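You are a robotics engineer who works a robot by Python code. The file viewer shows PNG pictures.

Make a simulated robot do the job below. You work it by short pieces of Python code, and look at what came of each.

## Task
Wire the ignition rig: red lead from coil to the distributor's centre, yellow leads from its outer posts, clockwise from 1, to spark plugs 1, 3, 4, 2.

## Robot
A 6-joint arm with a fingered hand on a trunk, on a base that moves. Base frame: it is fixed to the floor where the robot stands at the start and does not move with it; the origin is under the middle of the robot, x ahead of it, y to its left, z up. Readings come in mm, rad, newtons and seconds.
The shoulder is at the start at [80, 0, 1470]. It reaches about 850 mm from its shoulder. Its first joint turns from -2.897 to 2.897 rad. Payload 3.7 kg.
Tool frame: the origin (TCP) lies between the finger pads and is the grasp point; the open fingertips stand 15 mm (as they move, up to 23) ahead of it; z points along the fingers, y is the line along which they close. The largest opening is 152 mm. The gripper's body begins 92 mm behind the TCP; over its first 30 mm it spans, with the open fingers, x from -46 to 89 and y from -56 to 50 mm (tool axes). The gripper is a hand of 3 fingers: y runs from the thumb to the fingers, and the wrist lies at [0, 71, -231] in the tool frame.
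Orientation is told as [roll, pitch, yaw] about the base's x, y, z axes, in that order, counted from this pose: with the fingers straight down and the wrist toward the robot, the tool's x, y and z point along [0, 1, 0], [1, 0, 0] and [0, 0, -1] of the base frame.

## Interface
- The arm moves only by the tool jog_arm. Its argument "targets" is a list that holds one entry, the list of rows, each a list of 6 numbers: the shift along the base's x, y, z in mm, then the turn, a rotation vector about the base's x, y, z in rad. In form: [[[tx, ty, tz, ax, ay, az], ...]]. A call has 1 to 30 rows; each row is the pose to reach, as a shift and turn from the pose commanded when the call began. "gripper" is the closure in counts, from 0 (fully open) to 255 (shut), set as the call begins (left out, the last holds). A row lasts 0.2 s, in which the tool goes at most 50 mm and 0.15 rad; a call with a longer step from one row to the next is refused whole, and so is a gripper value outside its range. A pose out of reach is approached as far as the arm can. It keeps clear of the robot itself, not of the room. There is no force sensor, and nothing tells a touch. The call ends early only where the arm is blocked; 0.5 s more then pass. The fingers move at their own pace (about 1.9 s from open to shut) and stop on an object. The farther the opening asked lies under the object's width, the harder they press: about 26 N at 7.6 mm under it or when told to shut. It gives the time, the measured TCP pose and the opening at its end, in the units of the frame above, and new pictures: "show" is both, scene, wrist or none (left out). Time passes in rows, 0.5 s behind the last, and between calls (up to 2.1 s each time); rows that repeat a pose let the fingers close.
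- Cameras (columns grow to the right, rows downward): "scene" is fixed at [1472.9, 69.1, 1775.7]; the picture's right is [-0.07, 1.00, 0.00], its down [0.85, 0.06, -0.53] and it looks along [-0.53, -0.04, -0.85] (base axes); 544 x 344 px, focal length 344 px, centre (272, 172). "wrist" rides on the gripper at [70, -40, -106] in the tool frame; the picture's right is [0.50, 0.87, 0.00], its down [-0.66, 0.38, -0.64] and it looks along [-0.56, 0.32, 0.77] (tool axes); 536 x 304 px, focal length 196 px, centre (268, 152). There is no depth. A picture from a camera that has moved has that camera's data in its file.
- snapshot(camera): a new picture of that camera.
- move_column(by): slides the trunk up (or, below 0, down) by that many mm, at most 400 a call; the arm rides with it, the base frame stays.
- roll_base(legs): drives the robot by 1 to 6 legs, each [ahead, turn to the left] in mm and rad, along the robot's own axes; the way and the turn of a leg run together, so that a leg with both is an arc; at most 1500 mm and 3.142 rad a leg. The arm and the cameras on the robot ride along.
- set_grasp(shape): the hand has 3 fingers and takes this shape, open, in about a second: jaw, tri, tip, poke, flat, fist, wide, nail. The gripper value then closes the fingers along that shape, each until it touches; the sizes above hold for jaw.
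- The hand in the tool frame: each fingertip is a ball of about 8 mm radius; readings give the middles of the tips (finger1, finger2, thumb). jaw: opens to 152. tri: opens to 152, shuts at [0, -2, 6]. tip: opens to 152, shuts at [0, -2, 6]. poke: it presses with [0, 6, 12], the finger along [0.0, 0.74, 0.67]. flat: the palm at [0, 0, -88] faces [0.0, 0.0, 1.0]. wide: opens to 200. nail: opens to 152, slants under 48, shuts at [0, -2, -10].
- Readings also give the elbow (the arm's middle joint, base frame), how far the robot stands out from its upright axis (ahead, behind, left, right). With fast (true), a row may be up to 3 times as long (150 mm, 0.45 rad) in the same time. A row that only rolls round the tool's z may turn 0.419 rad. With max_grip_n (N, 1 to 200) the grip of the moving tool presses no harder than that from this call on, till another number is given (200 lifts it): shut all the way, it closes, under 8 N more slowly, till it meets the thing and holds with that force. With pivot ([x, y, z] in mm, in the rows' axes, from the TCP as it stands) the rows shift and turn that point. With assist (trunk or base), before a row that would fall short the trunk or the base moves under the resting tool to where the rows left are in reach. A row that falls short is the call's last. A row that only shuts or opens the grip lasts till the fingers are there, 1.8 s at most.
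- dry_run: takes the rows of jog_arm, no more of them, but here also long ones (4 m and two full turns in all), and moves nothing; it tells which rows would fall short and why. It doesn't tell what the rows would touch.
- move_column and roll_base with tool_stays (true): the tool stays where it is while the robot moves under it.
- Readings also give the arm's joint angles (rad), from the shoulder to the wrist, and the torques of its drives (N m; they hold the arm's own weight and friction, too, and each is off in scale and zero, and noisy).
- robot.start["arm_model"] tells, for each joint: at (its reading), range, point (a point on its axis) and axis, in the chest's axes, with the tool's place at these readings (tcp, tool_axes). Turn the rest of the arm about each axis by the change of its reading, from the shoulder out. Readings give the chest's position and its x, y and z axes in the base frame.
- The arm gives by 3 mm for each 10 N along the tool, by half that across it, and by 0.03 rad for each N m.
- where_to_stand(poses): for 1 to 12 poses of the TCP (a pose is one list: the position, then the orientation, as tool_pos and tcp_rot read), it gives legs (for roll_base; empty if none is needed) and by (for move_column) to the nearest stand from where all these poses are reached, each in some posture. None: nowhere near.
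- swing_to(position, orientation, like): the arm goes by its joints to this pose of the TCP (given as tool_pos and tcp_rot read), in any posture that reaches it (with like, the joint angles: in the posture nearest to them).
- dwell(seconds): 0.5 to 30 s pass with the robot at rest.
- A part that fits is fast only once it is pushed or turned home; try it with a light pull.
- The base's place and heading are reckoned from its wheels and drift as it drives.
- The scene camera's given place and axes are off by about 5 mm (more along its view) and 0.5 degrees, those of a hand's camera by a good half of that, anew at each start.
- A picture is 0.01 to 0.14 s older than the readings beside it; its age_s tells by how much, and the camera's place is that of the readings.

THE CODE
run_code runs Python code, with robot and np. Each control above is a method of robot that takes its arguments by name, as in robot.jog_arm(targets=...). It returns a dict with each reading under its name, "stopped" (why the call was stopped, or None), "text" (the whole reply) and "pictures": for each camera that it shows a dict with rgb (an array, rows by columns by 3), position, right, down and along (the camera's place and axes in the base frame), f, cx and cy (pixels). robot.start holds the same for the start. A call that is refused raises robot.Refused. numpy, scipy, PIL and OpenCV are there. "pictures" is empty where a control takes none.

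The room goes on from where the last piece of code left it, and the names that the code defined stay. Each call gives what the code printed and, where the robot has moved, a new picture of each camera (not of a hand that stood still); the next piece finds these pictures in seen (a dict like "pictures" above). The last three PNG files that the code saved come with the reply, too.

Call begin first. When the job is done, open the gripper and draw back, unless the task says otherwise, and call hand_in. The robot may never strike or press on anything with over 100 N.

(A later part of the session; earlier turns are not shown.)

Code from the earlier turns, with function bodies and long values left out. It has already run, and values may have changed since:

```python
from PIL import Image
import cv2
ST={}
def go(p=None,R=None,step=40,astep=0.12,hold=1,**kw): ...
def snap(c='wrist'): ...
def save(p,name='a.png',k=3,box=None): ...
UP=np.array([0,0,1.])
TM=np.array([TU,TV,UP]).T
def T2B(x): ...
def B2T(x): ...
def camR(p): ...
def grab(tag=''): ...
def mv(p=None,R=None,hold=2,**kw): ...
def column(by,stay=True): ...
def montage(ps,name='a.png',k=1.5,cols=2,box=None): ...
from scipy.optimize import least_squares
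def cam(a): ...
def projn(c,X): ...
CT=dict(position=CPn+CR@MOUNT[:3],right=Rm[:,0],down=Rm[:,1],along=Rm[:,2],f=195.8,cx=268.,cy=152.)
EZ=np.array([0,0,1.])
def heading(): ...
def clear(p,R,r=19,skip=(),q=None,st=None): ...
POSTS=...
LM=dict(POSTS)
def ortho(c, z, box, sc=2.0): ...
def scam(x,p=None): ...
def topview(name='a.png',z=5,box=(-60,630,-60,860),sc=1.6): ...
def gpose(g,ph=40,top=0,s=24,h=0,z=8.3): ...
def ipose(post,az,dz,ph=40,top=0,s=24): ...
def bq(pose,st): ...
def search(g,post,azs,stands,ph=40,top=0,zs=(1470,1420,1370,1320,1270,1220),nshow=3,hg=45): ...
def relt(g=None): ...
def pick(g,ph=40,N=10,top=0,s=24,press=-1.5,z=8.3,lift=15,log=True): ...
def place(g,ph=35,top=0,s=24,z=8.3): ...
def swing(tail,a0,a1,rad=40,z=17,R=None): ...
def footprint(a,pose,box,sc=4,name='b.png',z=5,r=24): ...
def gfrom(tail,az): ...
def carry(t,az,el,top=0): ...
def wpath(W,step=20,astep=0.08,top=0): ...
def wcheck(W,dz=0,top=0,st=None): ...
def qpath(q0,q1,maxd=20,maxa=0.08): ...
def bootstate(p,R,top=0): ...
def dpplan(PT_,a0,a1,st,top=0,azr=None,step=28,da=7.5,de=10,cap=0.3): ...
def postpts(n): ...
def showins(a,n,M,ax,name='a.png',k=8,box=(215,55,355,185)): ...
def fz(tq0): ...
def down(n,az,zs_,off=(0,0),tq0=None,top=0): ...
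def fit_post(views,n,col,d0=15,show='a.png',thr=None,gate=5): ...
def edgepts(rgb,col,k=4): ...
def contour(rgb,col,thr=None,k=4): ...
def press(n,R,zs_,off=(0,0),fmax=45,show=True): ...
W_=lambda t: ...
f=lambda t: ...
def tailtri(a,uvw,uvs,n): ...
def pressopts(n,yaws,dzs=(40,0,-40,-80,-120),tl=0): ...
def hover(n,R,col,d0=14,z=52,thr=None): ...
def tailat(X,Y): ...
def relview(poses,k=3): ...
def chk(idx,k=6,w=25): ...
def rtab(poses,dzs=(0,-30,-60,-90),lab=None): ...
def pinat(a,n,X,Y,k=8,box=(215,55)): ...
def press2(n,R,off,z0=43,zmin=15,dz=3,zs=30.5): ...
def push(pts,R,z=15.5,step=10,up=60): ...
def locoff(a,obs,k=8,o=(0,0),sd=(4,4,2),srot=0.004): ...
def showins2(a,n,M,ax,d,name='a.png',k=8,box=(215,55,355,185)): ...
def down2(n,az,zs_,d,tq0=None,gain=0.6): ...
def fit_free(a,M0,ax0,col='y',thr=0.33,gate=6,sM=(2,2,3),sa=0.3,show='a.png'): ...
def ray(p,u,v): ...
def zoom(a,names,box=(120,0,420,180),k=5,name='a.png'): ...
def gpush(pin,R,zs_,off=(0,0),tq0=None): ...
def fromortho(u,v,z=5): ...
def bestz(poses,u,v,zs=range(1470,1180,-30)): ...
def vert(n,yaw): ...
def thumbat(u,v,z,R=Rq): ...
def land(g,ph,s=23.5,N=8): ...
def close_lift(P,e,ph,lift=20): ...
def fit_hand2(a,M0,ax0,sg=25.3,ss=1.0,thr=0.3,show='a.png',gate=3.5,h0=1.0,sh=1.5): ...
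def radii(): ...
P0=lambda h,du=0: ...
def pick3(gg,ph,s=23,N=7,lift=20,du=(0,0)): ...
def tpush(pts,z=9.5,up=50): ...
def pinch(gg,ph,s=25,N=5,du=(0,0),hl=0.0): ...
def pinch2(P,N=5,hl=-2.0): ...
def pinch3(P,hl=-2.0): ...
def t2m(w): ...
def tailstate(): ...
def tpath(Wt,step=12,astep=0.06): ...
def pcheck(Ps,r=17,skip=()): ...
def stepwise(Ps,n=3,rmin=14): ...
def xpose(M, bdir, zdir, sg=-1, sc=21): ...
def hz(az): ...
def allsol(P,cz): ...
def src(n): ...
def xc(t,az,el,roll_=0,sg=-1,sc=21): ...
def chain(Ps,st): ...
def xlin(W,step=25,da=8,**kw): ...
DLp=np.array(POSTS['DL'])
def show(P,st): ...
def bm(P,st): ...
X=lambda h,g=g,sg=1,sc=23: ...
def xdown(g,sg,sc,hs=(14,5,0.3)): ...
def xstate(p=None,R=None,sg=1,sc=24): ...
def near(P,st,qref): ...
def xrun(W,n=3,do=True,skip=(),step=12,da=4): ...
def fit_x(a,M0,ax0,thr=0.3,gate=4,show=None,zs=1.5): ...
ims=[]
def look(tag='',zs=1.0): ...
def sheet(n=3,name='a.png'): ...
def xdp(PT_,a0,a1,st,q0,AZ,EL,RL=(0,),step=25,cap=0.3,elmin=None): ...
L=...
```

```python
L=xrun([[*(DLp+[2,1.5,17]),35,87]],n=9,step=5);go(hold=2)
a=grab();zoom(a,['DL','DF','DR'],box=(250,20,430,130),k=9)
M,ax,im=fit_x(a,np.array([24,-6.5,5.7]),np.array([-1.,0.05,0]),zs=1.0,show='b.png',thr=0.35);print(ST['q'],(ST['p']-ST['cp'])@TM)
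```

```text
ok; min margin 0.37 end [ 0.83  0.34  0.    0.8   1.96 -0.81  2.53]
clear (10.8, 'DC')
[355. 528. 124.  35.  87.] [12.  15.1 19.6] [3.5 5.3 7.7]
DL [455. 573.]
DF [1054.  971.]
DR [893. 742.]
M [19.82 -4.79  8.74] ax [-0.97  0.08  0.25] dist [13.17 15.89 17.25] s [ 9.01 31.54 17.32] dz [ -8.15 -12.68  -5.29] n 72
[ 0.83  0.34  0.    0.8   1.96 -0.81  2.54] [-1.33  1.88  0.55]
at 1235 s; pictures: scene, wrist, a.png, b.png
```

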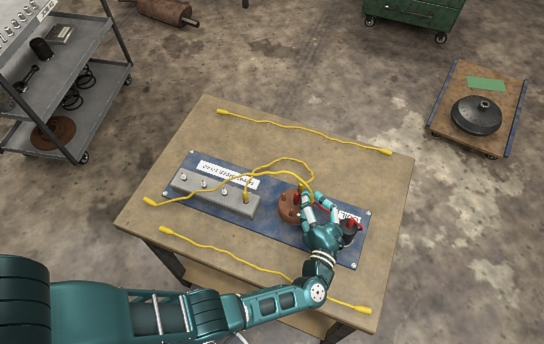

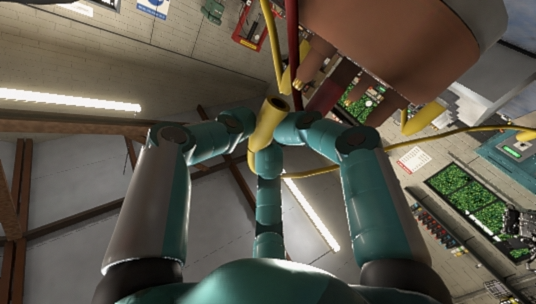

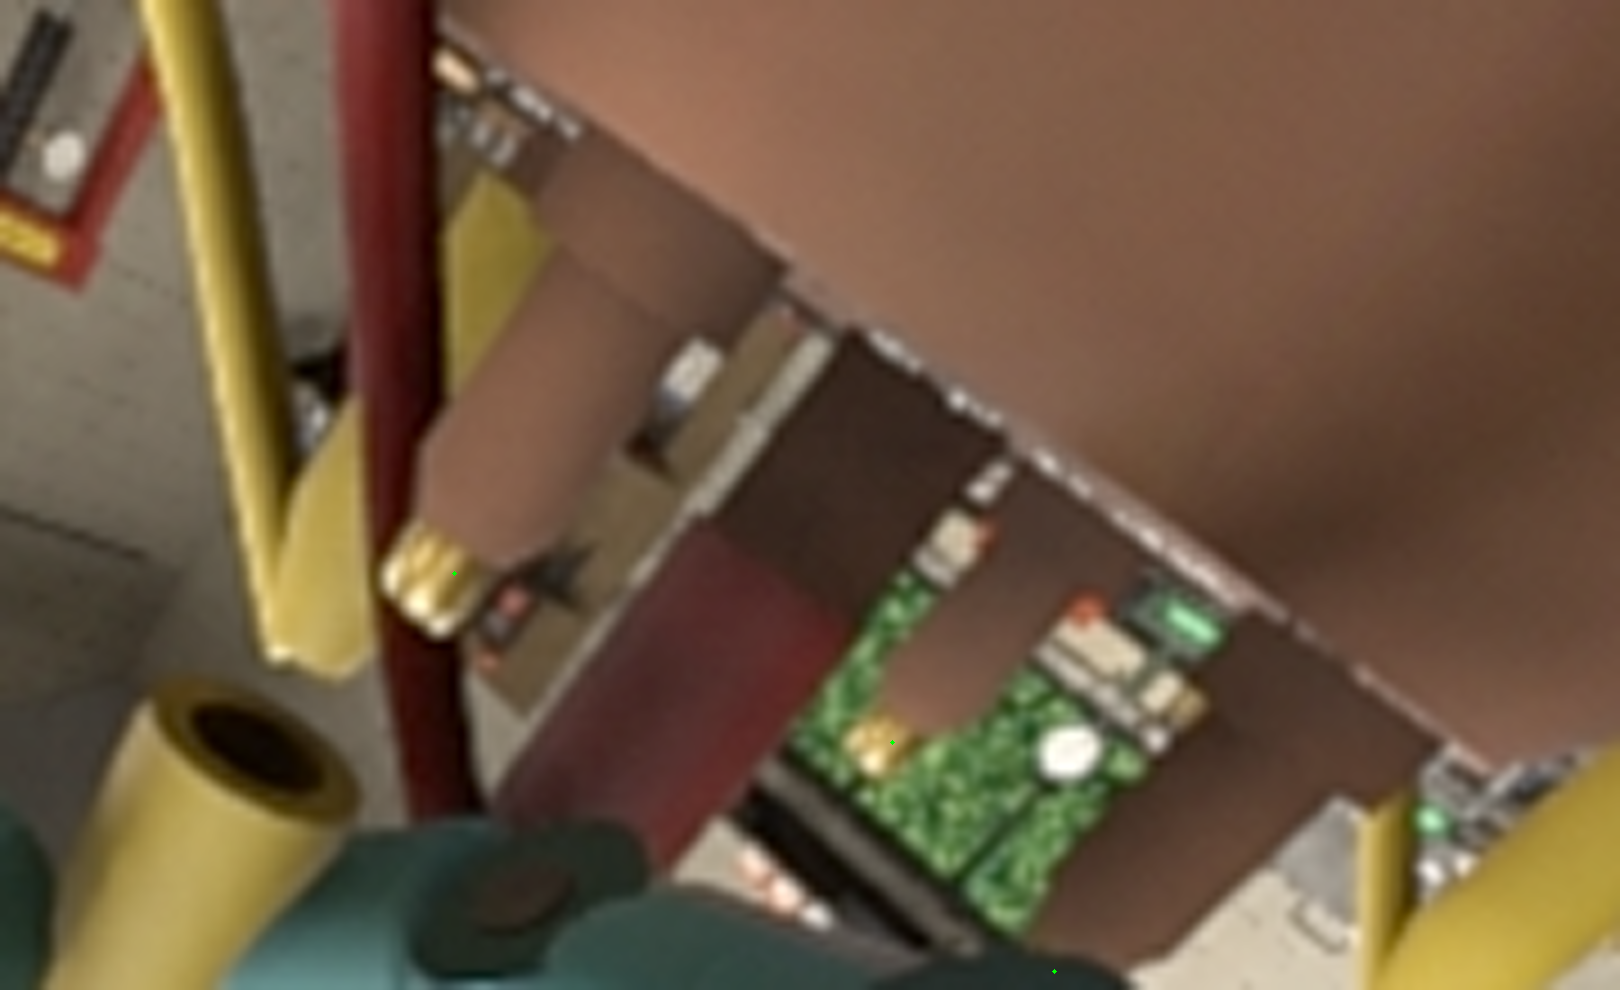

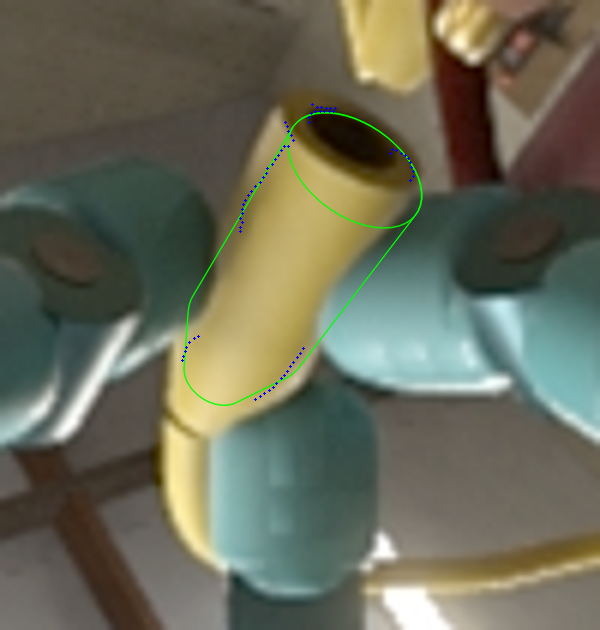

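```python
from scipy.ndimage import map_coordinates
def edgefind(rgb,P,N,w=2.0):
    im=cv2.GaussianBlur((rgb/255.)**0.7,(0,0),0.5);t=np.arange(-w-0.5,w+0.51,0.125)
    XY=P[:,None]+N[:,None]*t[None,:,None]-0.5
    pr=np.stack([map_coordinates(im[...,k],[XY[...,1],XY[...,0]],order=3,mode='nearest') for k in range(3)],-1)
    gm=np.linalg.norm(pr[:,8:]-pr[:,:-8],axis=-1);tt=t[4:-4];i=gm.argmax(1)
    ok=(i>0)&(i<len(tt)-1)&(gm.max(1)>0.03)
    return P+N*tt[i][:,None],ok
def ring(c,M,ax,r,n=36,a0=0,a1=360):
    e1=np.cross(ax,M-c['position']);e1/=np.linalg.norm(e1);e2=np.cross(ax,e1);A=np.radians(np.linspace(a0,a1,n,endpoint=False))
    f=lambda A:projn(c,M+r*(np.outer(np.cos(A),e1)+np.outer(np.sin(A),e2)))
    P=f(A);T=f(A+0.01)-P;T/=np.linalg.norm(T,axis=1)[:,None];return P,T[:,::-1]*[1,-1]
def side(c,M,ax,r,s,sgn):
    v=M-c['position'];v=v-ax*(v@ax);D=np.linalg.norm(v);v/=D;e1=np.cross(ax,v);k=r/D
    o=r*(sgn*e1*np.sqrt(1-k*k)-v*k);s=np.array(s,float)
    P=projn(c,M+o+np.outer(s,ax));T=projn(c,M+o+np.outer(s+0.1,ax))-P;T/=np.linalg.norm(T,axis=1)[:,None];return P,T[:,::-1]*[1,-1]
def efit(rgb,model,x0,prior,ws=(2.5,1.5,1.0),sig=0.25):
    x=np.array(x0,float)
    for w in ws:
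        P,N=model(x);E,ok=edgefind(rgb,P,N,w)
        def f(x):
            P,N=model(x);return np.r_[(((P-E)*N).sum(1)[ok])/sig*np.sqrt(min(1,25/ok.sum())),(x-x0)/prior]
        r=least_squares(f,x,loss='soft_l1',f_scale=0.8);x=r.x
    P,N=model(x);C=np.linalg.inv(r.jac.T@r.jac)
    return x,np.sqrt(np.diag(C)),P,E[ok],(((P-E)*N).sum(1)[ok]).std()
def cat(L):return np.vstack([l[0] for l in L]),np.vstack([l[1] for l in L])
def draw(rgb,P,E,box,k=9,name=None):
    im=cv2.resize((255*(rgb[box[1]:box[3],box[0]:box[2]]/255.)**0.75).astype(np.uint8),None,fx=k,fy=k,interpolation=cv2.INTER_CUBIC)
    for p in E:cv2.circle(im,tuple(((p-box[:2])*k).astype(int)),2,(0,0,255),-1)
    for p in P:cv2.circle(im,tuple(((p-box[:2])*k).astype(int)),1,(0,255,0),-1)
    if name:Image.fromarray(im).save(name)
    return im
def bootmodel(x):
    M=x[:3];ax=np.array([-1,x[3],x[4]]);ax/=np.linalg.norm(ax)
    return cat([ring(CT,M,ax,8.15,28),ring(CT,M,ax,x[5],20),side(CT,M,ax,8.15,np.arange(2,16,1.5),1),side(CT,M,ax,8.15,np.arange(2,6,1.5),-1),ring(CT,M+ax*41,ax,4.3,8,0,360)])
xb,sd,P,E,rms=efit(a['rgb'],bootmodel,np.array([24.3,-6.8,4.8,0.05,0,5.2]),np.array([3,3,2,0.1,0.1,0.5]));print(xb,sd,rms)
draw(a['rgb'],P,E,(235,80,310,170),11,'a.png');print(LM['DL'],POSTS['DL'],side(CT,xb[:3],np.array([-1.,0,0]),8.15,[5],1)[0])
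def postmodel(c,names):
    def m(x):
        L=[]
        for n in names:
            p=T2B(np.array(POSTS[n])+x[:3])
            for sg in (1,-1):L.append(side(c,p,-UP,x[3],np.arange(9,21,2.),sg))
            if n==names[0]:
                for sg in (1,-1):L.append(side(c,p,-UP,x[4],[2,3,4],sg))
                L.append(ring(c,p-UP*0.3,-UP,x[4]-0.5,5,50,150))
        return cat(L)
    return m
c=cam(a);xp,sd,P,E,rms=efit(a['rgb'],postmodel(c,['DL','DR','DF']),np.array([0,0,3,5.1,2.8]),np.array([3,3,2,0.3,0.3]),ws=(3,2,1.2));print(xp,sd,rms)
draw(a['rgb'],P,E,(270,20,430,135),9,'b.png')
```

```text
[23.59 -7.75  6.05  0.08  0.03  8.02] [0.26 0.2  0.58 0.   0.01 0.15] 0.4206379239368646
(353.1, 526.2, 107) (353.1, 526.2, 107) [[284.9 117.1]]
[0.14 1.75 3.34 5.12 3.29] [0.14 0.25 0.12 0.06 0.09] 0.3790544442203243
at 1235 s; pictures: a.png, b.png
```

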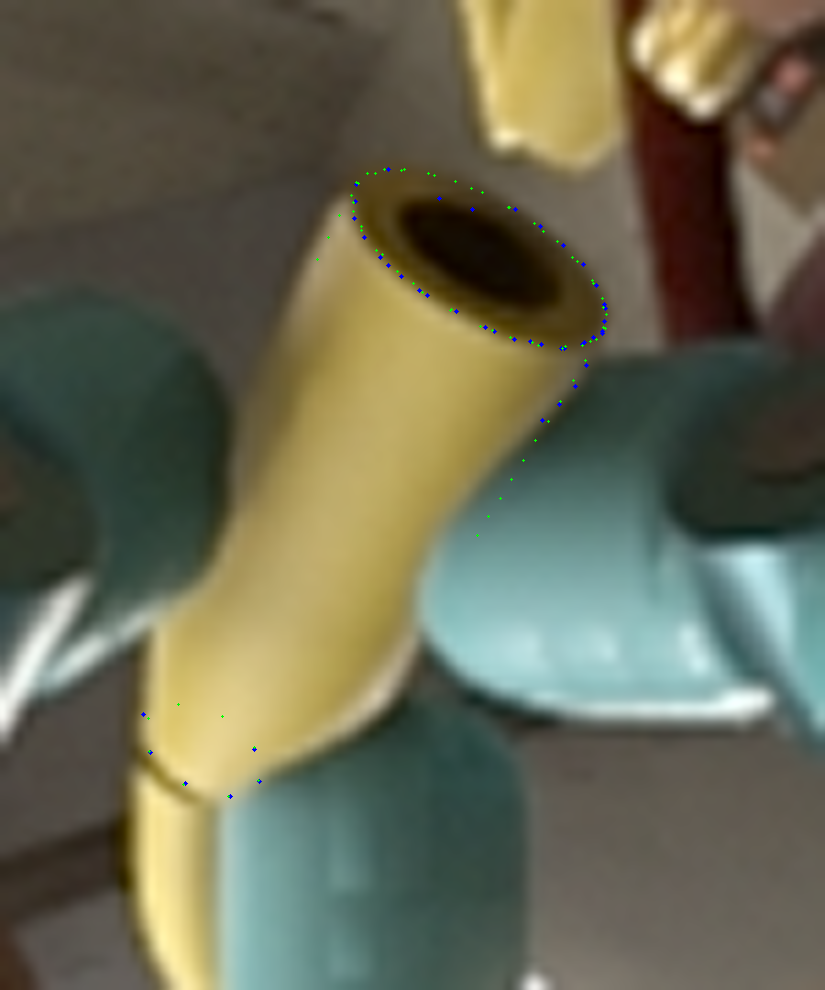

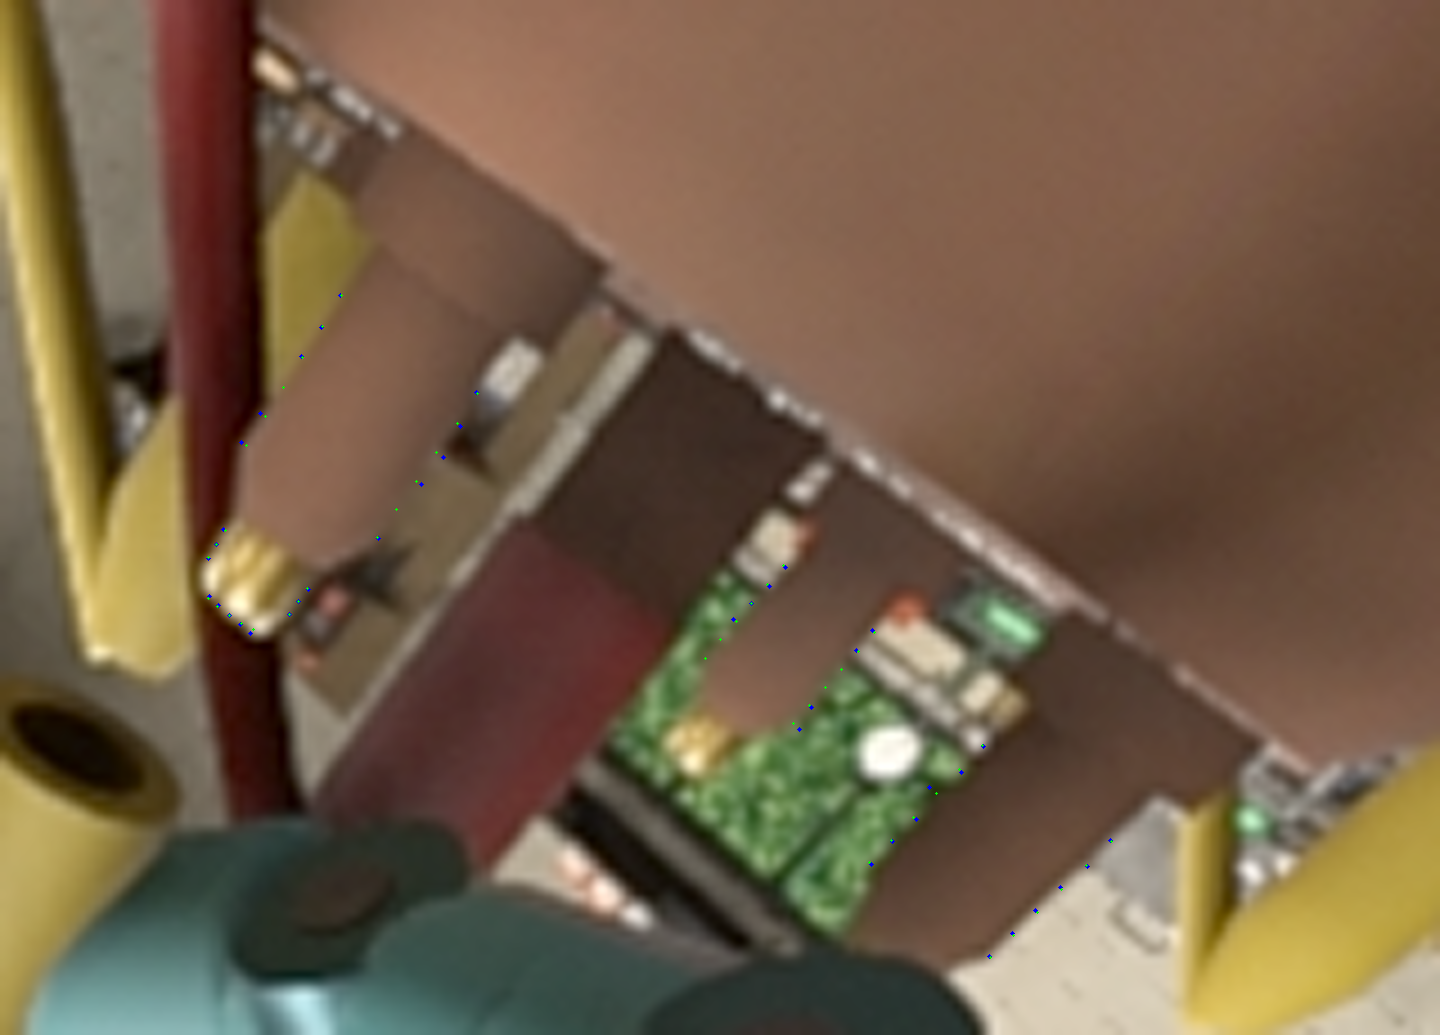

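```python
def unit(v):v=np.array(v,float);return v/np.linalg.norm(v)
HM,HA=xb[:3].copy(),unit([-1,xb[3],xb[4]])
def xins(t,az,el=90,M=None,ax=None):
    # pose that puts the measured mouth at t with the measured axis upright (leaning 90-el away from the hand)
    M=HM if M is None else M;ax=HA if ax is None else ax
    e=np.radians(el);h=hz(az);U=np.array([0,0,1.]);up=TM@(U*np.sin(e)-h*np.cos(e));fw=TM@(-h*np.sin(e)-U*np.cos(e))
    z=unit(EZ-ax*(EZ@ax));R=np.array([up,fw,np.cross(up,fw)]).T@np.array([ax,z,np.cross(ax,z)])
    return T2B(t)-R@M,R
for az in (33,38,43):
    for el in (90,85):
        print(az,el,[clear(*xins(DLp+[0,0,d],az,el),12,skip=('DL',)) for d in (-8,-14,-20)],round(near(xins(DLp+[0,0,-17],az,el),(ST['chest'],heading()),ST['q'])[0],2))
PO=xp[:3].copy()
def meas(names,n0='DL',name=None,box=(245,50,345,150),k=6,fitpost=True,fitboot=True):
    global PO,xb
    a=grab();c=cam(a);Ps_,Es=[],[]
    if fitpost:
        x,sd,P,E,rms=efit(a['rgb'],postmodel(c,names),np.r_[PO,5.12,3.2],np.array([1.5,1.5,1,0.05,0.1]),ws=(2,1.2,1.0));PO=x[:3];Ps_.append(P);Es.append(E)
    def bm_(x):
        M=x[:3];ax=unit([-1,x[3],x[4]])
        return cat([ring(CT,M,ax,8.15,28),side(CT,M,ax,8.15,np.arange(2,16,1.5),-1),side(CT,M,ax,8.15,np.arange(2,6,1.5),1),ring(CT,M+ax*41,ax,4.3,8,0,360)])
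    x=xb[:5]
    if fitboot:x,sd,P,E,rms=efit(a['rgb'],bm_,xb[:5],np.array([1.5,1,0.8,0.04,0.04]),ws=(1.5,1.0));Es.append(E)
    Ps_.append(bm_(x)[0])
    Rw=camR(c)@camR(CT).T;tw=c['position']-Rw@CT['position'];rel=B2T(Rw@x[:3]+tw)-POSTS[n0]-PO
    print('post off',PO.round(1),'boot',x.round(2),'mouth-pin',rel.round(1),'axis',((Rw@unit([-1,x[3],x[4]]))@TM).round(2))
    ims.append(draw(a['rgb'],np.vstack(Ps_),np.vstack(Es) if Es else [],box,k));return rel
mv(*xins(DLp+PO+[0,0,8],38,87),hold=3,step=4,astep=0.03);ims=[];rel=meas(['DL','DR','DF']);sheet(1);print((ST['p']-ST['cp'])@TM,ST['q'])
```

```text
33 90 [(-0.0, 'cap', 5), (-3.9, 'cap', 5), (-8.5, 'cap', 4)] -1
33 85 [(3.2, 'cap', 5), (-1.4, 'cap', 5), (-6.1, 'cap', 4)] 0.55
38 90 [(1.7, 'cap', 5), (-2.5, 'cap', 4), (-8.5, 'cap', 4)] -1
38 85 [(4.7, 'cap', 5), (-0.1, 'cap', 4), (-6.1, 'cap', 4)] -1
43 90 [(0.8, 'coil', 38), (-2.4, 'cap', 4), (-8.3, 'cap', 4)] -1
43 85 [(2.8, 'coil', 38), (-0.0, 'cap', 4), (-5.9, 'cap', 4)] -1
post off [-0.5  1.5  3.7] boot [24.15 -8.11  4.79  0.09  0.06] mouth-pin [1.  1.7 8.8] axis [-0.06 -0.06  1.  ]
[-0.41  0.66  0.81] [ 0.84  0.41  0.    0.65  1.93 -0.89  2.58]
at 1238 s; pictures: scene, wrist, a.png
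```

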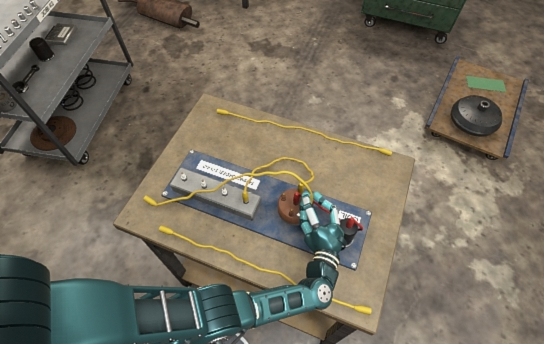

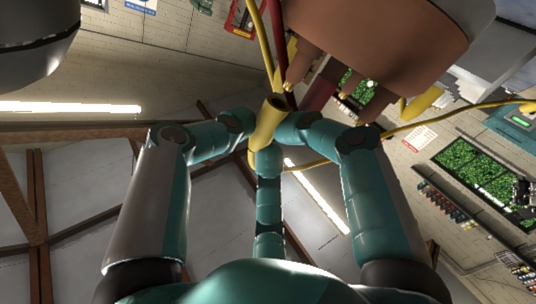

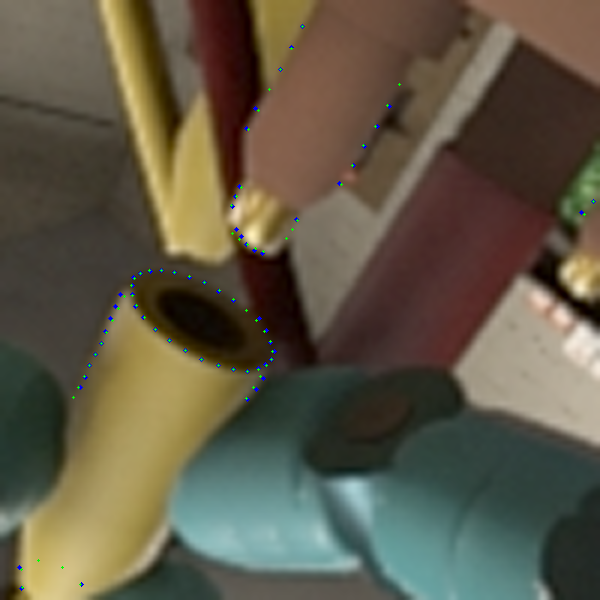

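```python
for cz in (1390,1400,1410,1420,1430):
    print(cz,[round(near(xins(DLp+PO+[0,0,d],37,87),(np.r_[ST['chest'][:2],cz],heading()),ST['q'])[0],2) for d in (25,8,-10,-22)])
mv(*xins(DLp+PO+[0,0,12],37,87),hold=1,step=4)
column(1408-ST['chest'][2]);print(ST['chest'],ST['q'],radii())
HM=np.array([24.0,-8.0,5.2]);HA=unit([-1,0.085,0.045]);xb=np.r_[HM,0.085,0.045]
mv(*xins(DLp+PO+[0,0,7],37,88),hold=3,step=3);ims=[];rel=meas(['DL','DR','DF']);print((ST['p']-ST['cp'])@TM,ST['q'])
mv(*xins(DLp+PO+[0,0,3],37,88),hold=2,step=3);rel=meas(['DL','DR','DF']);print((ST['p']-ST['cp'])@TM,ST['q']);sheet(2)
```

```text
1390 [np.float64(0.18), np.float64(0.09), np.float64(0.22), np.float64(0.31)]
1400 [np.float64(0.04), np.float64(0.16), np.float64(0.29), np.float64(0.4)]
1410 [np.float64(0.11), np.float64(0.23), np.float64(0.38), np.float64(0.5)]
1420 [np.float64(0.18), np.float64(0.31), np.float64(0.47), np.float64(0.33)]
1430 [np.float64(0.26), np.float64(0.4), np.float64(0.4), -1]
[1475.5 -218.8 1408.9] [ 0.83  0.31  0.    0.94  1.78 -0.81  2.81] [11.7 14.1 19.6]
post off [-0.6  1.7  3.7] boot [25.09 -8.77  1.81  0.13  0.13] mouth-pin [3.7 1.9 6.6] axis [-0.07 -0.11  0.99]
[ 1.46 -0.39  0.88] [ 0.84  0.34  0.    0.85  1.88 -0.84  2.73]
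post off [0.4 2.7 3.6] boot [24.34 -8.42  3.55  0.13  0.11] mouth-pin [0.9 0.8 3. ] axis [-0.05 -0.09  0.99]
[1.12 1.01 0.69] [ 0.84  0.35  0.    0.8   1.9  -0.85  2.69]
at 1243 s; pictures: scene, wrist, a.png
```

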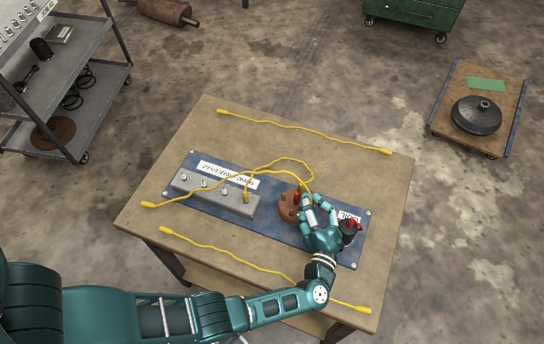

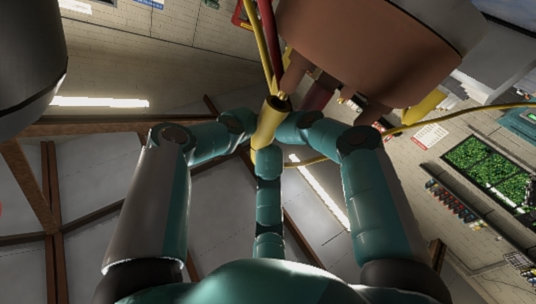

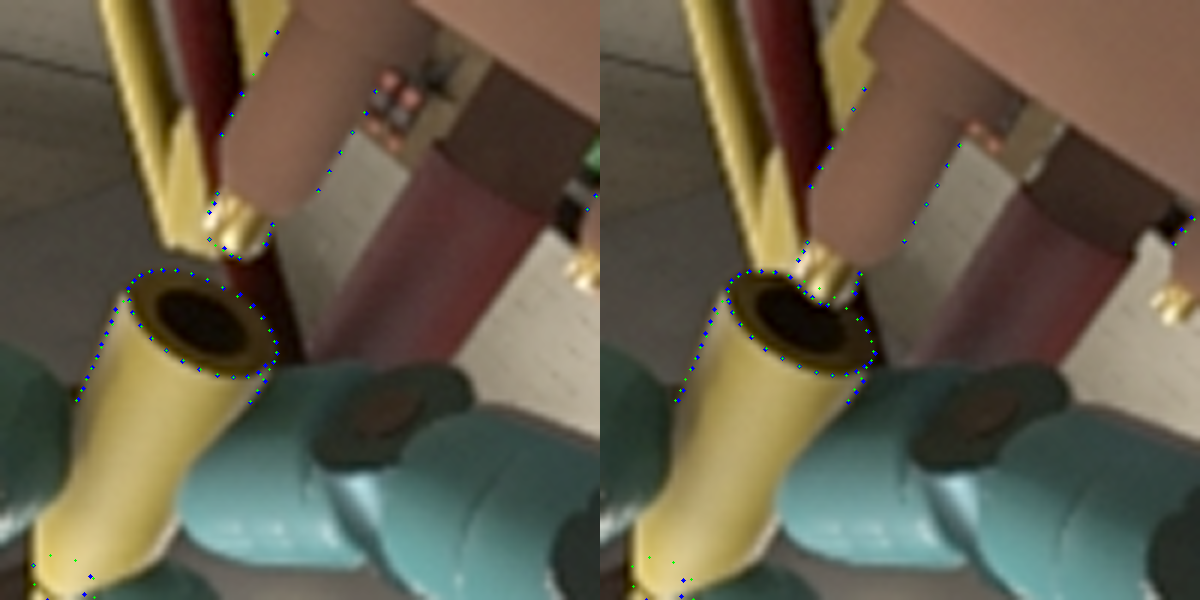

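```python
HM=np.array([24.4,-8.4,3.6]);HA=unit([-1,0.10,0.07]);xb=np.r_[HM,0.13,0.11]
PO=np.array([0.1,2.4,3.6]);PO0=PO.copy();cor=np.array([-1.0,-0.8,0]);tq0=np.array(ST['r']['joint torques']);ims=[]
def xstep(d,az=37,el=88,n='DL',names=['DL','DR','DF']):
    global tq0
    mv(*xins(np.array(POSTS[n])+PO0+cor+[0,0,d],az,el),hold=1,step=3,astep=0.03)
    F=fz(tq0);print('d',d,'err',((ST['p']-ST['cp'])@TM).round(1),'F',F.round(1),ST['r']['fingertips'],end=' ')
    meas(names,n,fitpost=False,fitboot=False);return F
for d in (-1,-4,-7,-10):
    F=xstep(d)
    if d==-1:tq0=np.array(ST['r']['joint torques'])
    elif np.linalg.norm(F)>18 or radii()[2]<16:break
sheet(2)
```

```text
d -1 err [ 0.5 -0.5  0.5] F [-0.8  0.  -0.1] [[11.5, 5.8, 3.9], [-12.8, 8.2, 4.1], [-0.5, -18.1, 6.5]] post off [0.1 2.4 3.6] boot [24.4  -8.4   3.6   0.13  0.11] mouth-pin [-0.4 -1.1 -0.5] axis [-0.04 -0.07  1.  ]
d -4 err [ 0.9 -1.2 -0.2] F [ 0.9  0.3 -0. ] [[11.5, 5.8, 3.9], [-13.3, 8.2, 4.9], [-0.5, -18.1, 6.5]] post off [0.1 2.4 3.6] boot [24.4  -8.4   3.6   0.13  0.11] mouth-pin [ 0.  -2.2 -4. ] axis [-0.04 -0.07  1.  ]
d -7 err [ 0.7 -0.8  0.2] F [0.7 0.7 0.3] [[11.5, 5.8, 3.9], [-13.3, 8.2, 4.9], [0.2, -18.8, 7.4]] post off [0.1 2.4 3.6] boot [24.4  -8.4   3.6   0.13  0.11] mouth-pin [-0.4 -1.4 -7.3] axis [-0.04 -0.07  1.  ]
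d -10 err [ 1.2 -0.5 -0.9] F [0.3 1.1 1. ] [[10.4, 6.4, 2.6], [-14.4, 8.5, 5.0], [0.2, -18.8, 7.4]] post off [0.1 2.4 3.6] boot [24.4  -8.4   3.6   0.13  0.11] mouth-pin [  0.1  -2.2 -10.6] axis [-0.04 -0.07  1.  ]
at 1248 s; pictures: scene, wrist, a.png
```

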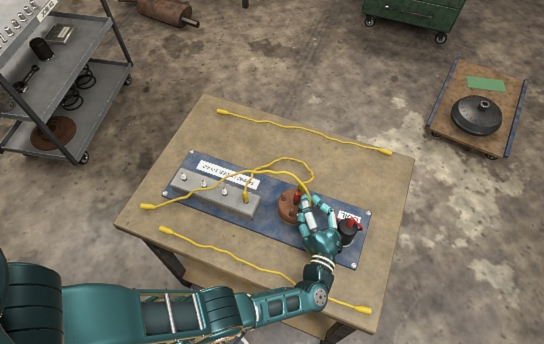

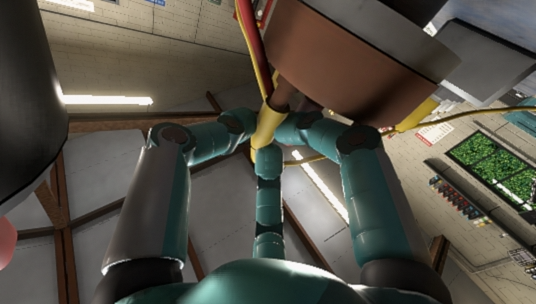

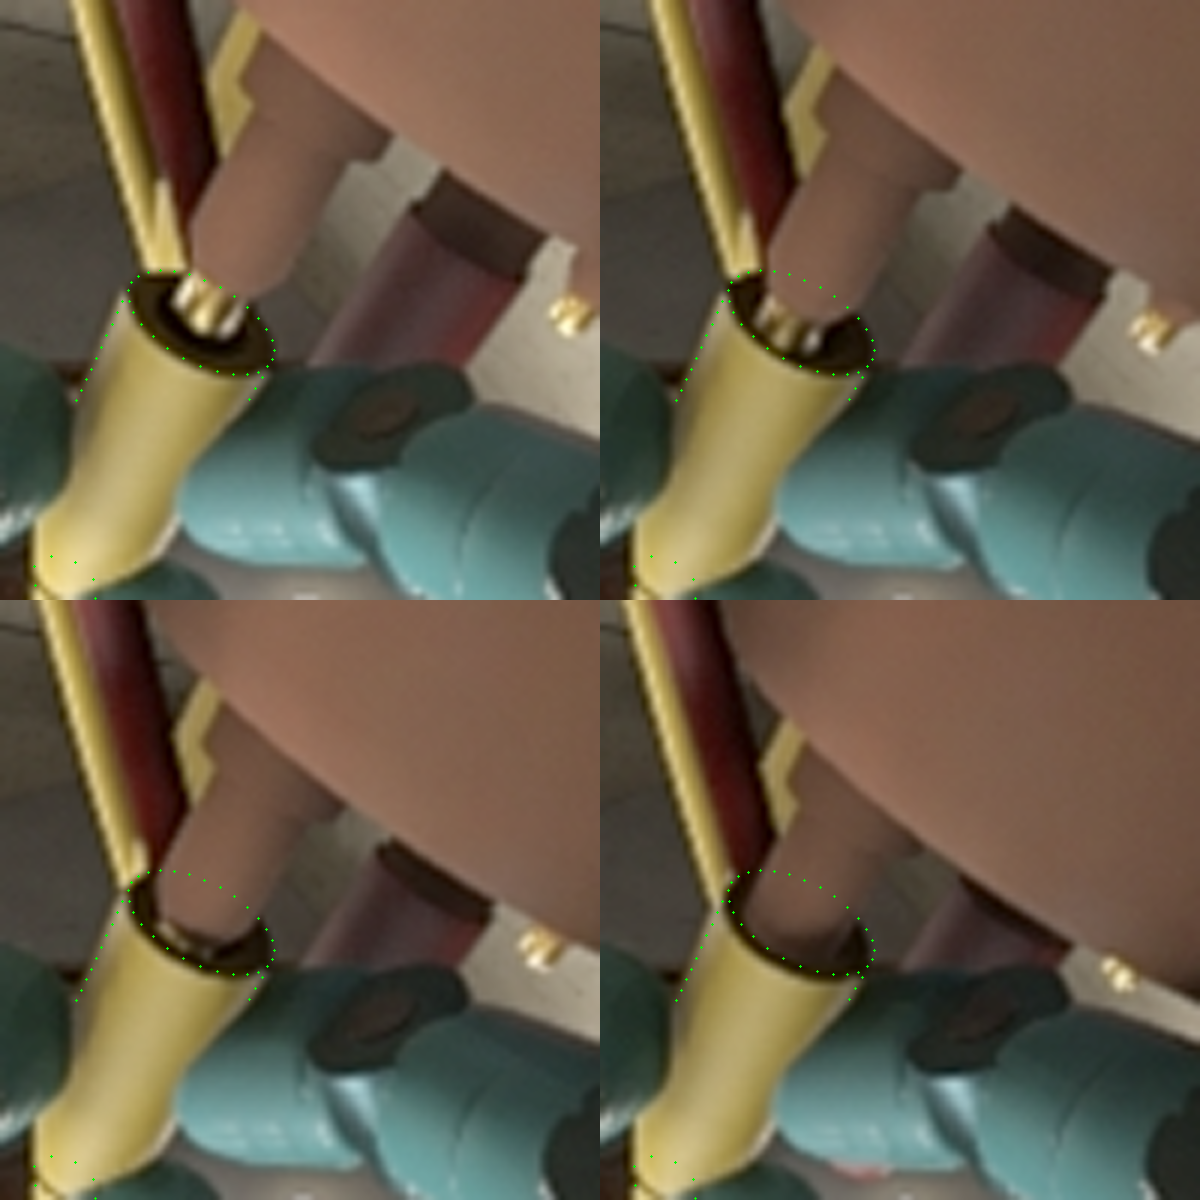

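```python
cor+=np.array([0.2,2.0,0]);ims=[]
for d in (-11.5,-13.5,-15.5,-17.5):
    F=xstep(d)
    if np.linalg.norm(F)>20 or radii()[2]<16:break
sheet(2)
```

```text
d -11.5 err [ 0.5 -1.4 -0.7] F [ 0.8 -0.7  1.6] [[9.9, 5.8, 2.6], [-12.7, 5.9, 3.7], [-0.6, -18.3, 6.2]] post off [0.1 2.4 3.6] boot [24.4  -8.4   3.6   0.13  0.11] mouth-pin [  0.1  -0.4 -11.9] axis [-0.04 -0.07  1.  ]
d -13.5 err [ 2.1 -1.7  0.7] F [-1.9 -1.9  2.9] [[9.9, 5.8, 2.6], [-12.7, 5.9, 3.7], [-0.6, -18.3, 6.2]] post off [0.1 2.4 3.6] boot [24.4  -8.4   3.6   0.13  0.11] mouth-pin [  0.5  -0.7 -12.7] axis [-0.04 -0.07  1.  ]
d -15.5 err [ 1.2 -1.4  1.5] F [-0.  -1.3  4.4] [[10.0, 6.0, 4.4], [-12.7, 5.9, 3.7], [-0.6, -18.3, 6.2]] post off [0.1 2.4 3.6] boot [24.4  -8.4   3.6   0.13  0.11] mouth-pin [  0.3   0.  -13.5] axis [-0.03 -0.07  1.  ]
d -17.5 err [ 1.3 -0.9  2.3] F [ 0.5 -1.7  6.6] [[10.0, 6.0, 4.4], [-12.7, 5.9, 3.7], [-0.6, -18.3, 6.2]] post off [0.1 2.4 3.6] boot [24.4  -8.4   3.6   0.13  0.11] mouth-pin [  0.3  -0.3 -14.3] axis [-0.03 -0.07  1.  ]
at 1254 s; pictures: scene, wrist, a.png
```

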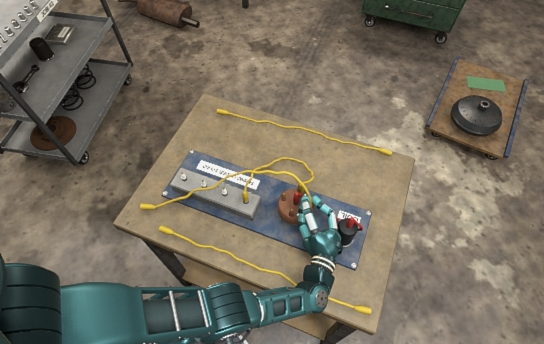

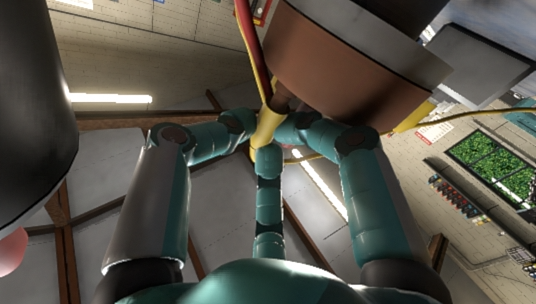

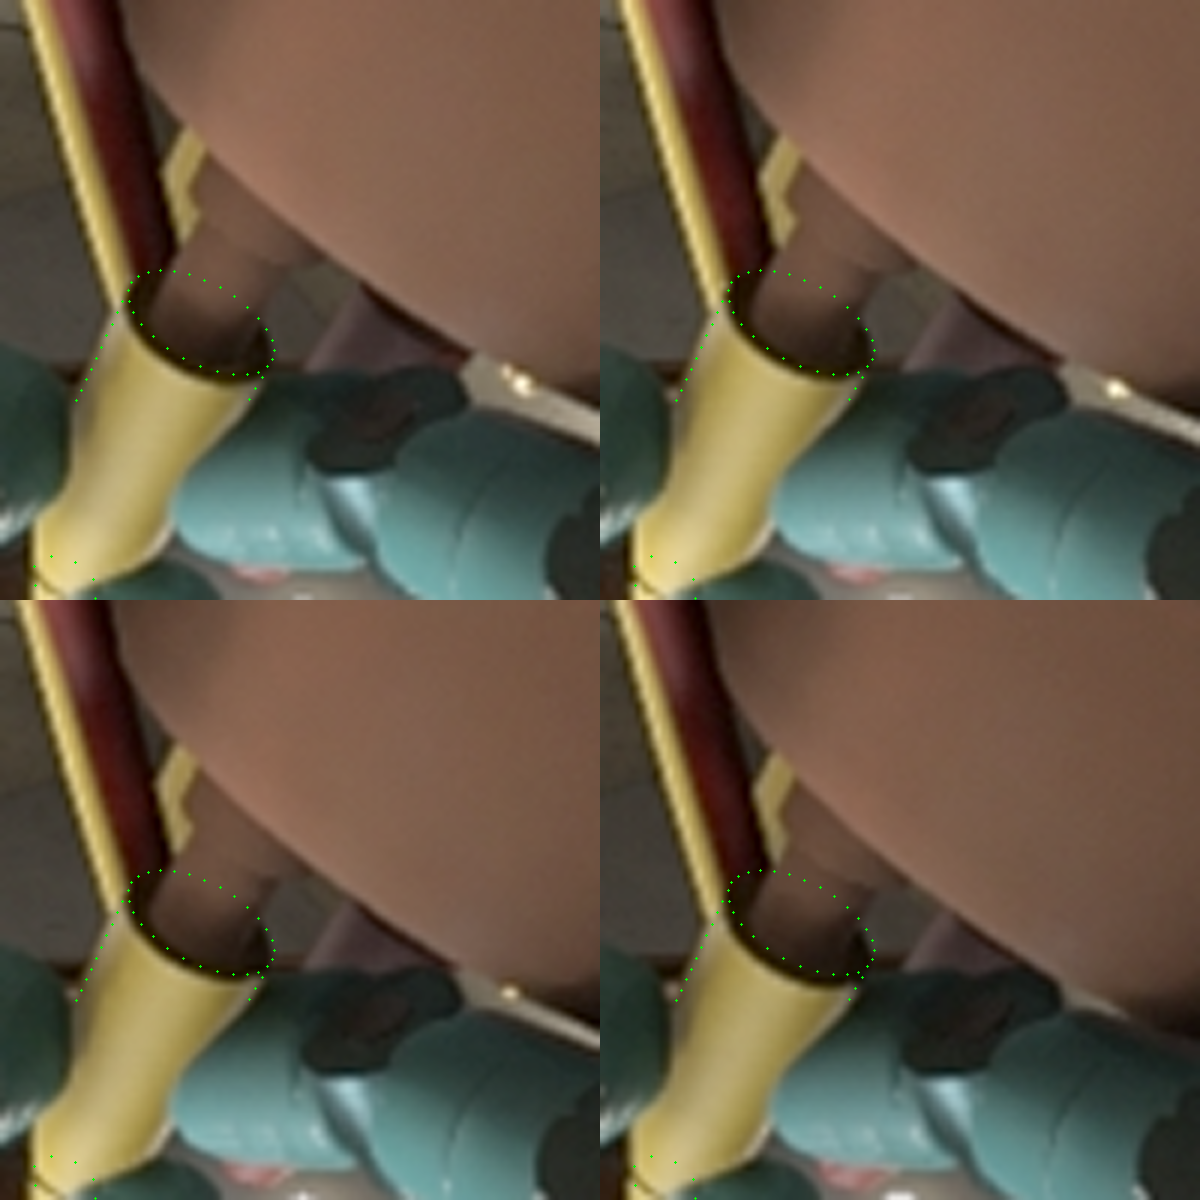

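```python
GC=HM+24*HA;p_,R_=xins(DLp+PO0+cor+[0,0,0],37,88);G0=B2T(p_+R_@GC)
def xstep2(d,el,az=37,off=(0,0)):
    mv(*xins(G0+[*off,d],az,el,M=GC),hold=1,step=3,astep=0.03)
    F=fz(tq0);print('d',d,'err',((ST['p']-ST['cp'])@TM).round(1),'F',F.round(1),ST['r']['fingertips'],end=' ')
    meas([],'DL',fitpost=False,fitboot=False);return F
ims=[]
for d,el in ((-18.5,85),(-20.5,83),(-22.5,82),(-24.5,81)):
    F=xstep2(d,el,off=(-0.3,0.3))
    if np.linalg.norm(F)>18 or radii()[2]<16:break
sheet(2)
```

```text
d -18.5 err [ 0.7 -1.4  3.9] F [-1.2 -2.8  6.1] [[10.0, 6.0, 4.4], [-12.7, 5.9, 3.7], [-0.6, -18.3, 6.2]] post off [0.1 2.4 3.6] boot [24.4  -8.4   3.6   0.13  0.11] mouth-pin [  0.2   0.6 -14.4] axis [-0.07 -0.1   0.99]
d -20.5 err [ 0.6 -3.2  4.6] F [-0.6 -4.3  9.4] [[10.0, 6.0, 4.4], [-12.7, 5.9, 3.7], [-0.6, -18.3, 6.2]] post off [0.1 2.4 3.6] boot [24.4  -8.4   3.6   0.13  0.11] mouth-pin [  0.   -0.2 -15. ] axis [-0.1  -0.12  0.99]
d -22.5 err [ 0.6 -3.2  6.2] F [ 0.  -4.2 10.9] [[10.0, 6.0, 4.4], [-12.7, 5.9, 3.7], [-0.6, -18.3, 6.2]] post off [0.1 2.4 3.6] boot [24.4  -8.4   3.6   0.13  0.11] mouth-pin [  1.1  -0.1 -15.5] axis [-0.11 -0.12  0.99]
d -24.5 err [ 0.5 -3.3  7.9] F [ 0.1 -4.7 12.7] [[10.0, 6.0, 4.4], [-12.7, 5.9, 3.7], [-0.6, -18.3, 6.2]] post off [0.1 2.4 3.6] boot [24.4  -8.4   3.6   0.13  0.11] mouth-pin [  1.3   0.6 -16.3] axis [-0.12 -0.14  0.98]
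at 1259 s; pictures: scene, wrist, a.png
```

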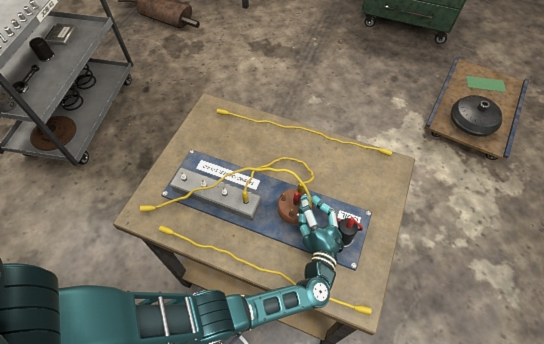

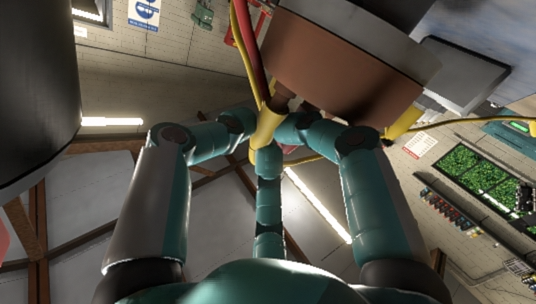

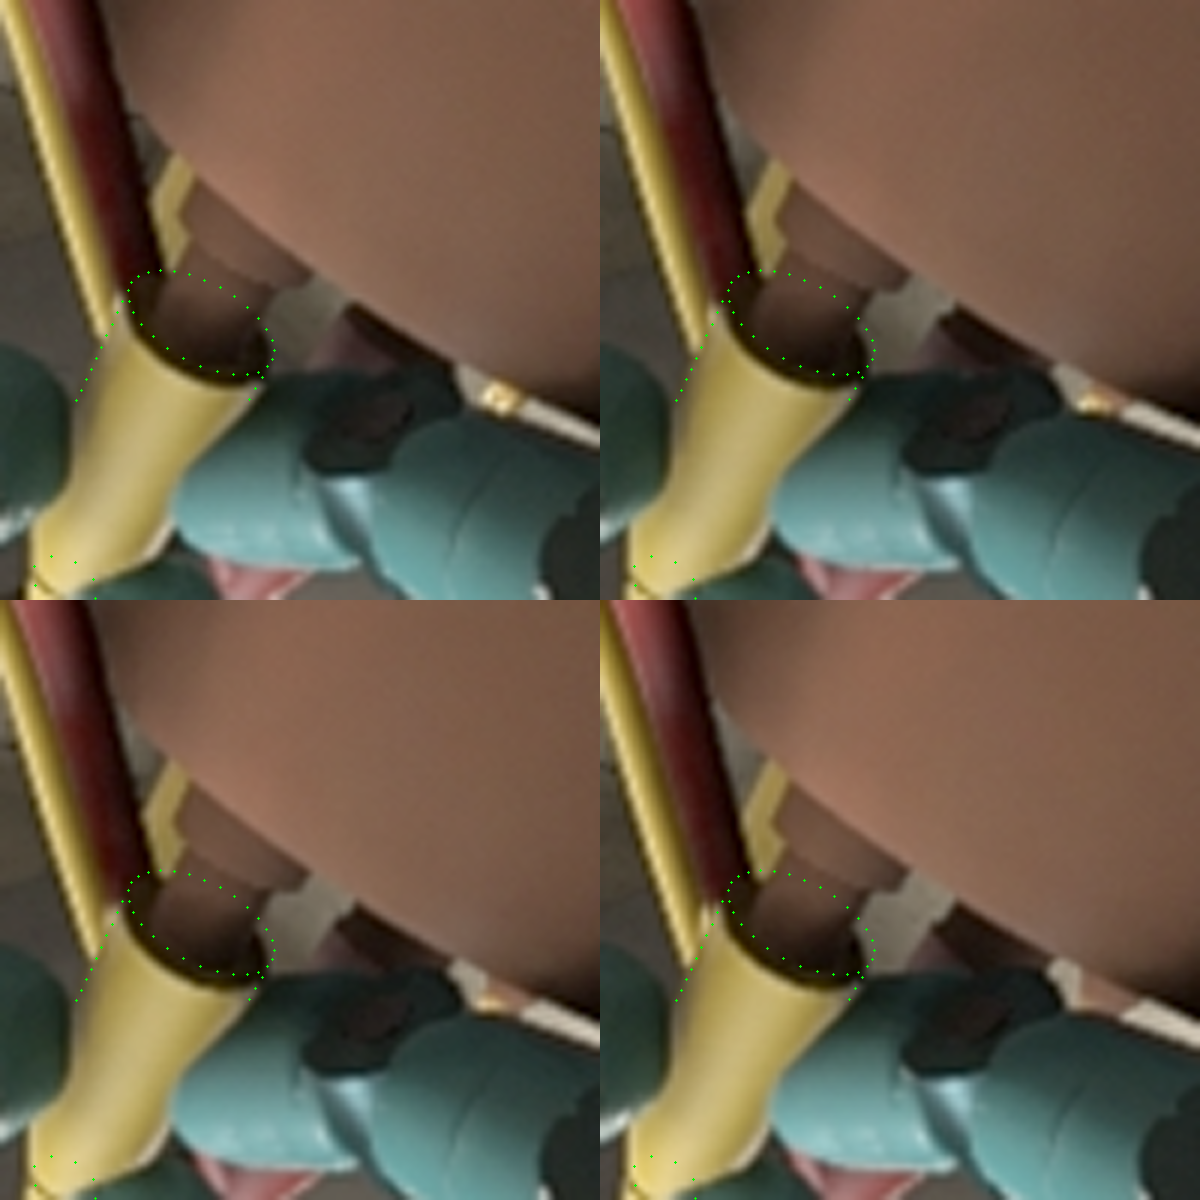

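```python
ims=[]
for d,el in ((-25.5,83),(-27.5,84),(-29.5,84),(-31.5,84)):
    F=xstep2(d,el,off=(-0.3,0.0))
    if np.linalg.norm(F)>20 or radii()[2]<16:break
sheet(2)
```

```text
d -25.5 err [ 0.6 -2.1  8.3] F [ 0.2 -4.2 14. ] [[9.6, 5.0, 2.9], [-12.7, 5.9, 3.7], [-0.6, -18.3, 6.2]] post off [0.1 2.4 3.6] boot [24.4  -8.4   3.6   0.13  0.11] mouth-pin [  0.6  -0.  -17.4] axis [-0.09 -0.12  0.99]
d -27.5 err [ 0.7 -1.7 10.3] F [ 0.3 -3.9 15.3] [[9.6, 5.0, 2.9], [-12.7, 5.9, 3.7], [0.1, -18.9, 6.0]] post off [0.1 2.4 3.6] boot [24.4  -8.4   3.6   0.13  0.11] mouth-pin [  0.2  -0.4 -16.6] axis [-0.07 -0.1   0.99]
d -29.5 err [ 2.2 -1.  11.4] F [ 1.4 -3.2 18. ] [[8.2, 4.8, 4.4], [-11.6, 6.7, 4.1], [0.4, -18.4, 6.4]] post off [0.1 2.4 3.6] boot [24.4  -8.4   3.6   0.13  0.11] mouth-pin [  1.6   0.3 -18. ] axis [-0.07 -0.1   0.99]
d -31.5 err [ 2.5 -1.1 12.9] F [ 2.2 -3.4 20.4] [[8.2, 4.8, 4.4], [-11.6, 6.7, 4.1], [-0.3, -20.2, 6.9]] post off [0.1 2.4 3.6] boot [24.4  -8.4   3.6   0.13  0.11] mouth-pin [  1.7   0.4 -17.6] axis [-0.07 -0.1   0.99]
at 1263 s; pictures: scene, wrist, a.png
```

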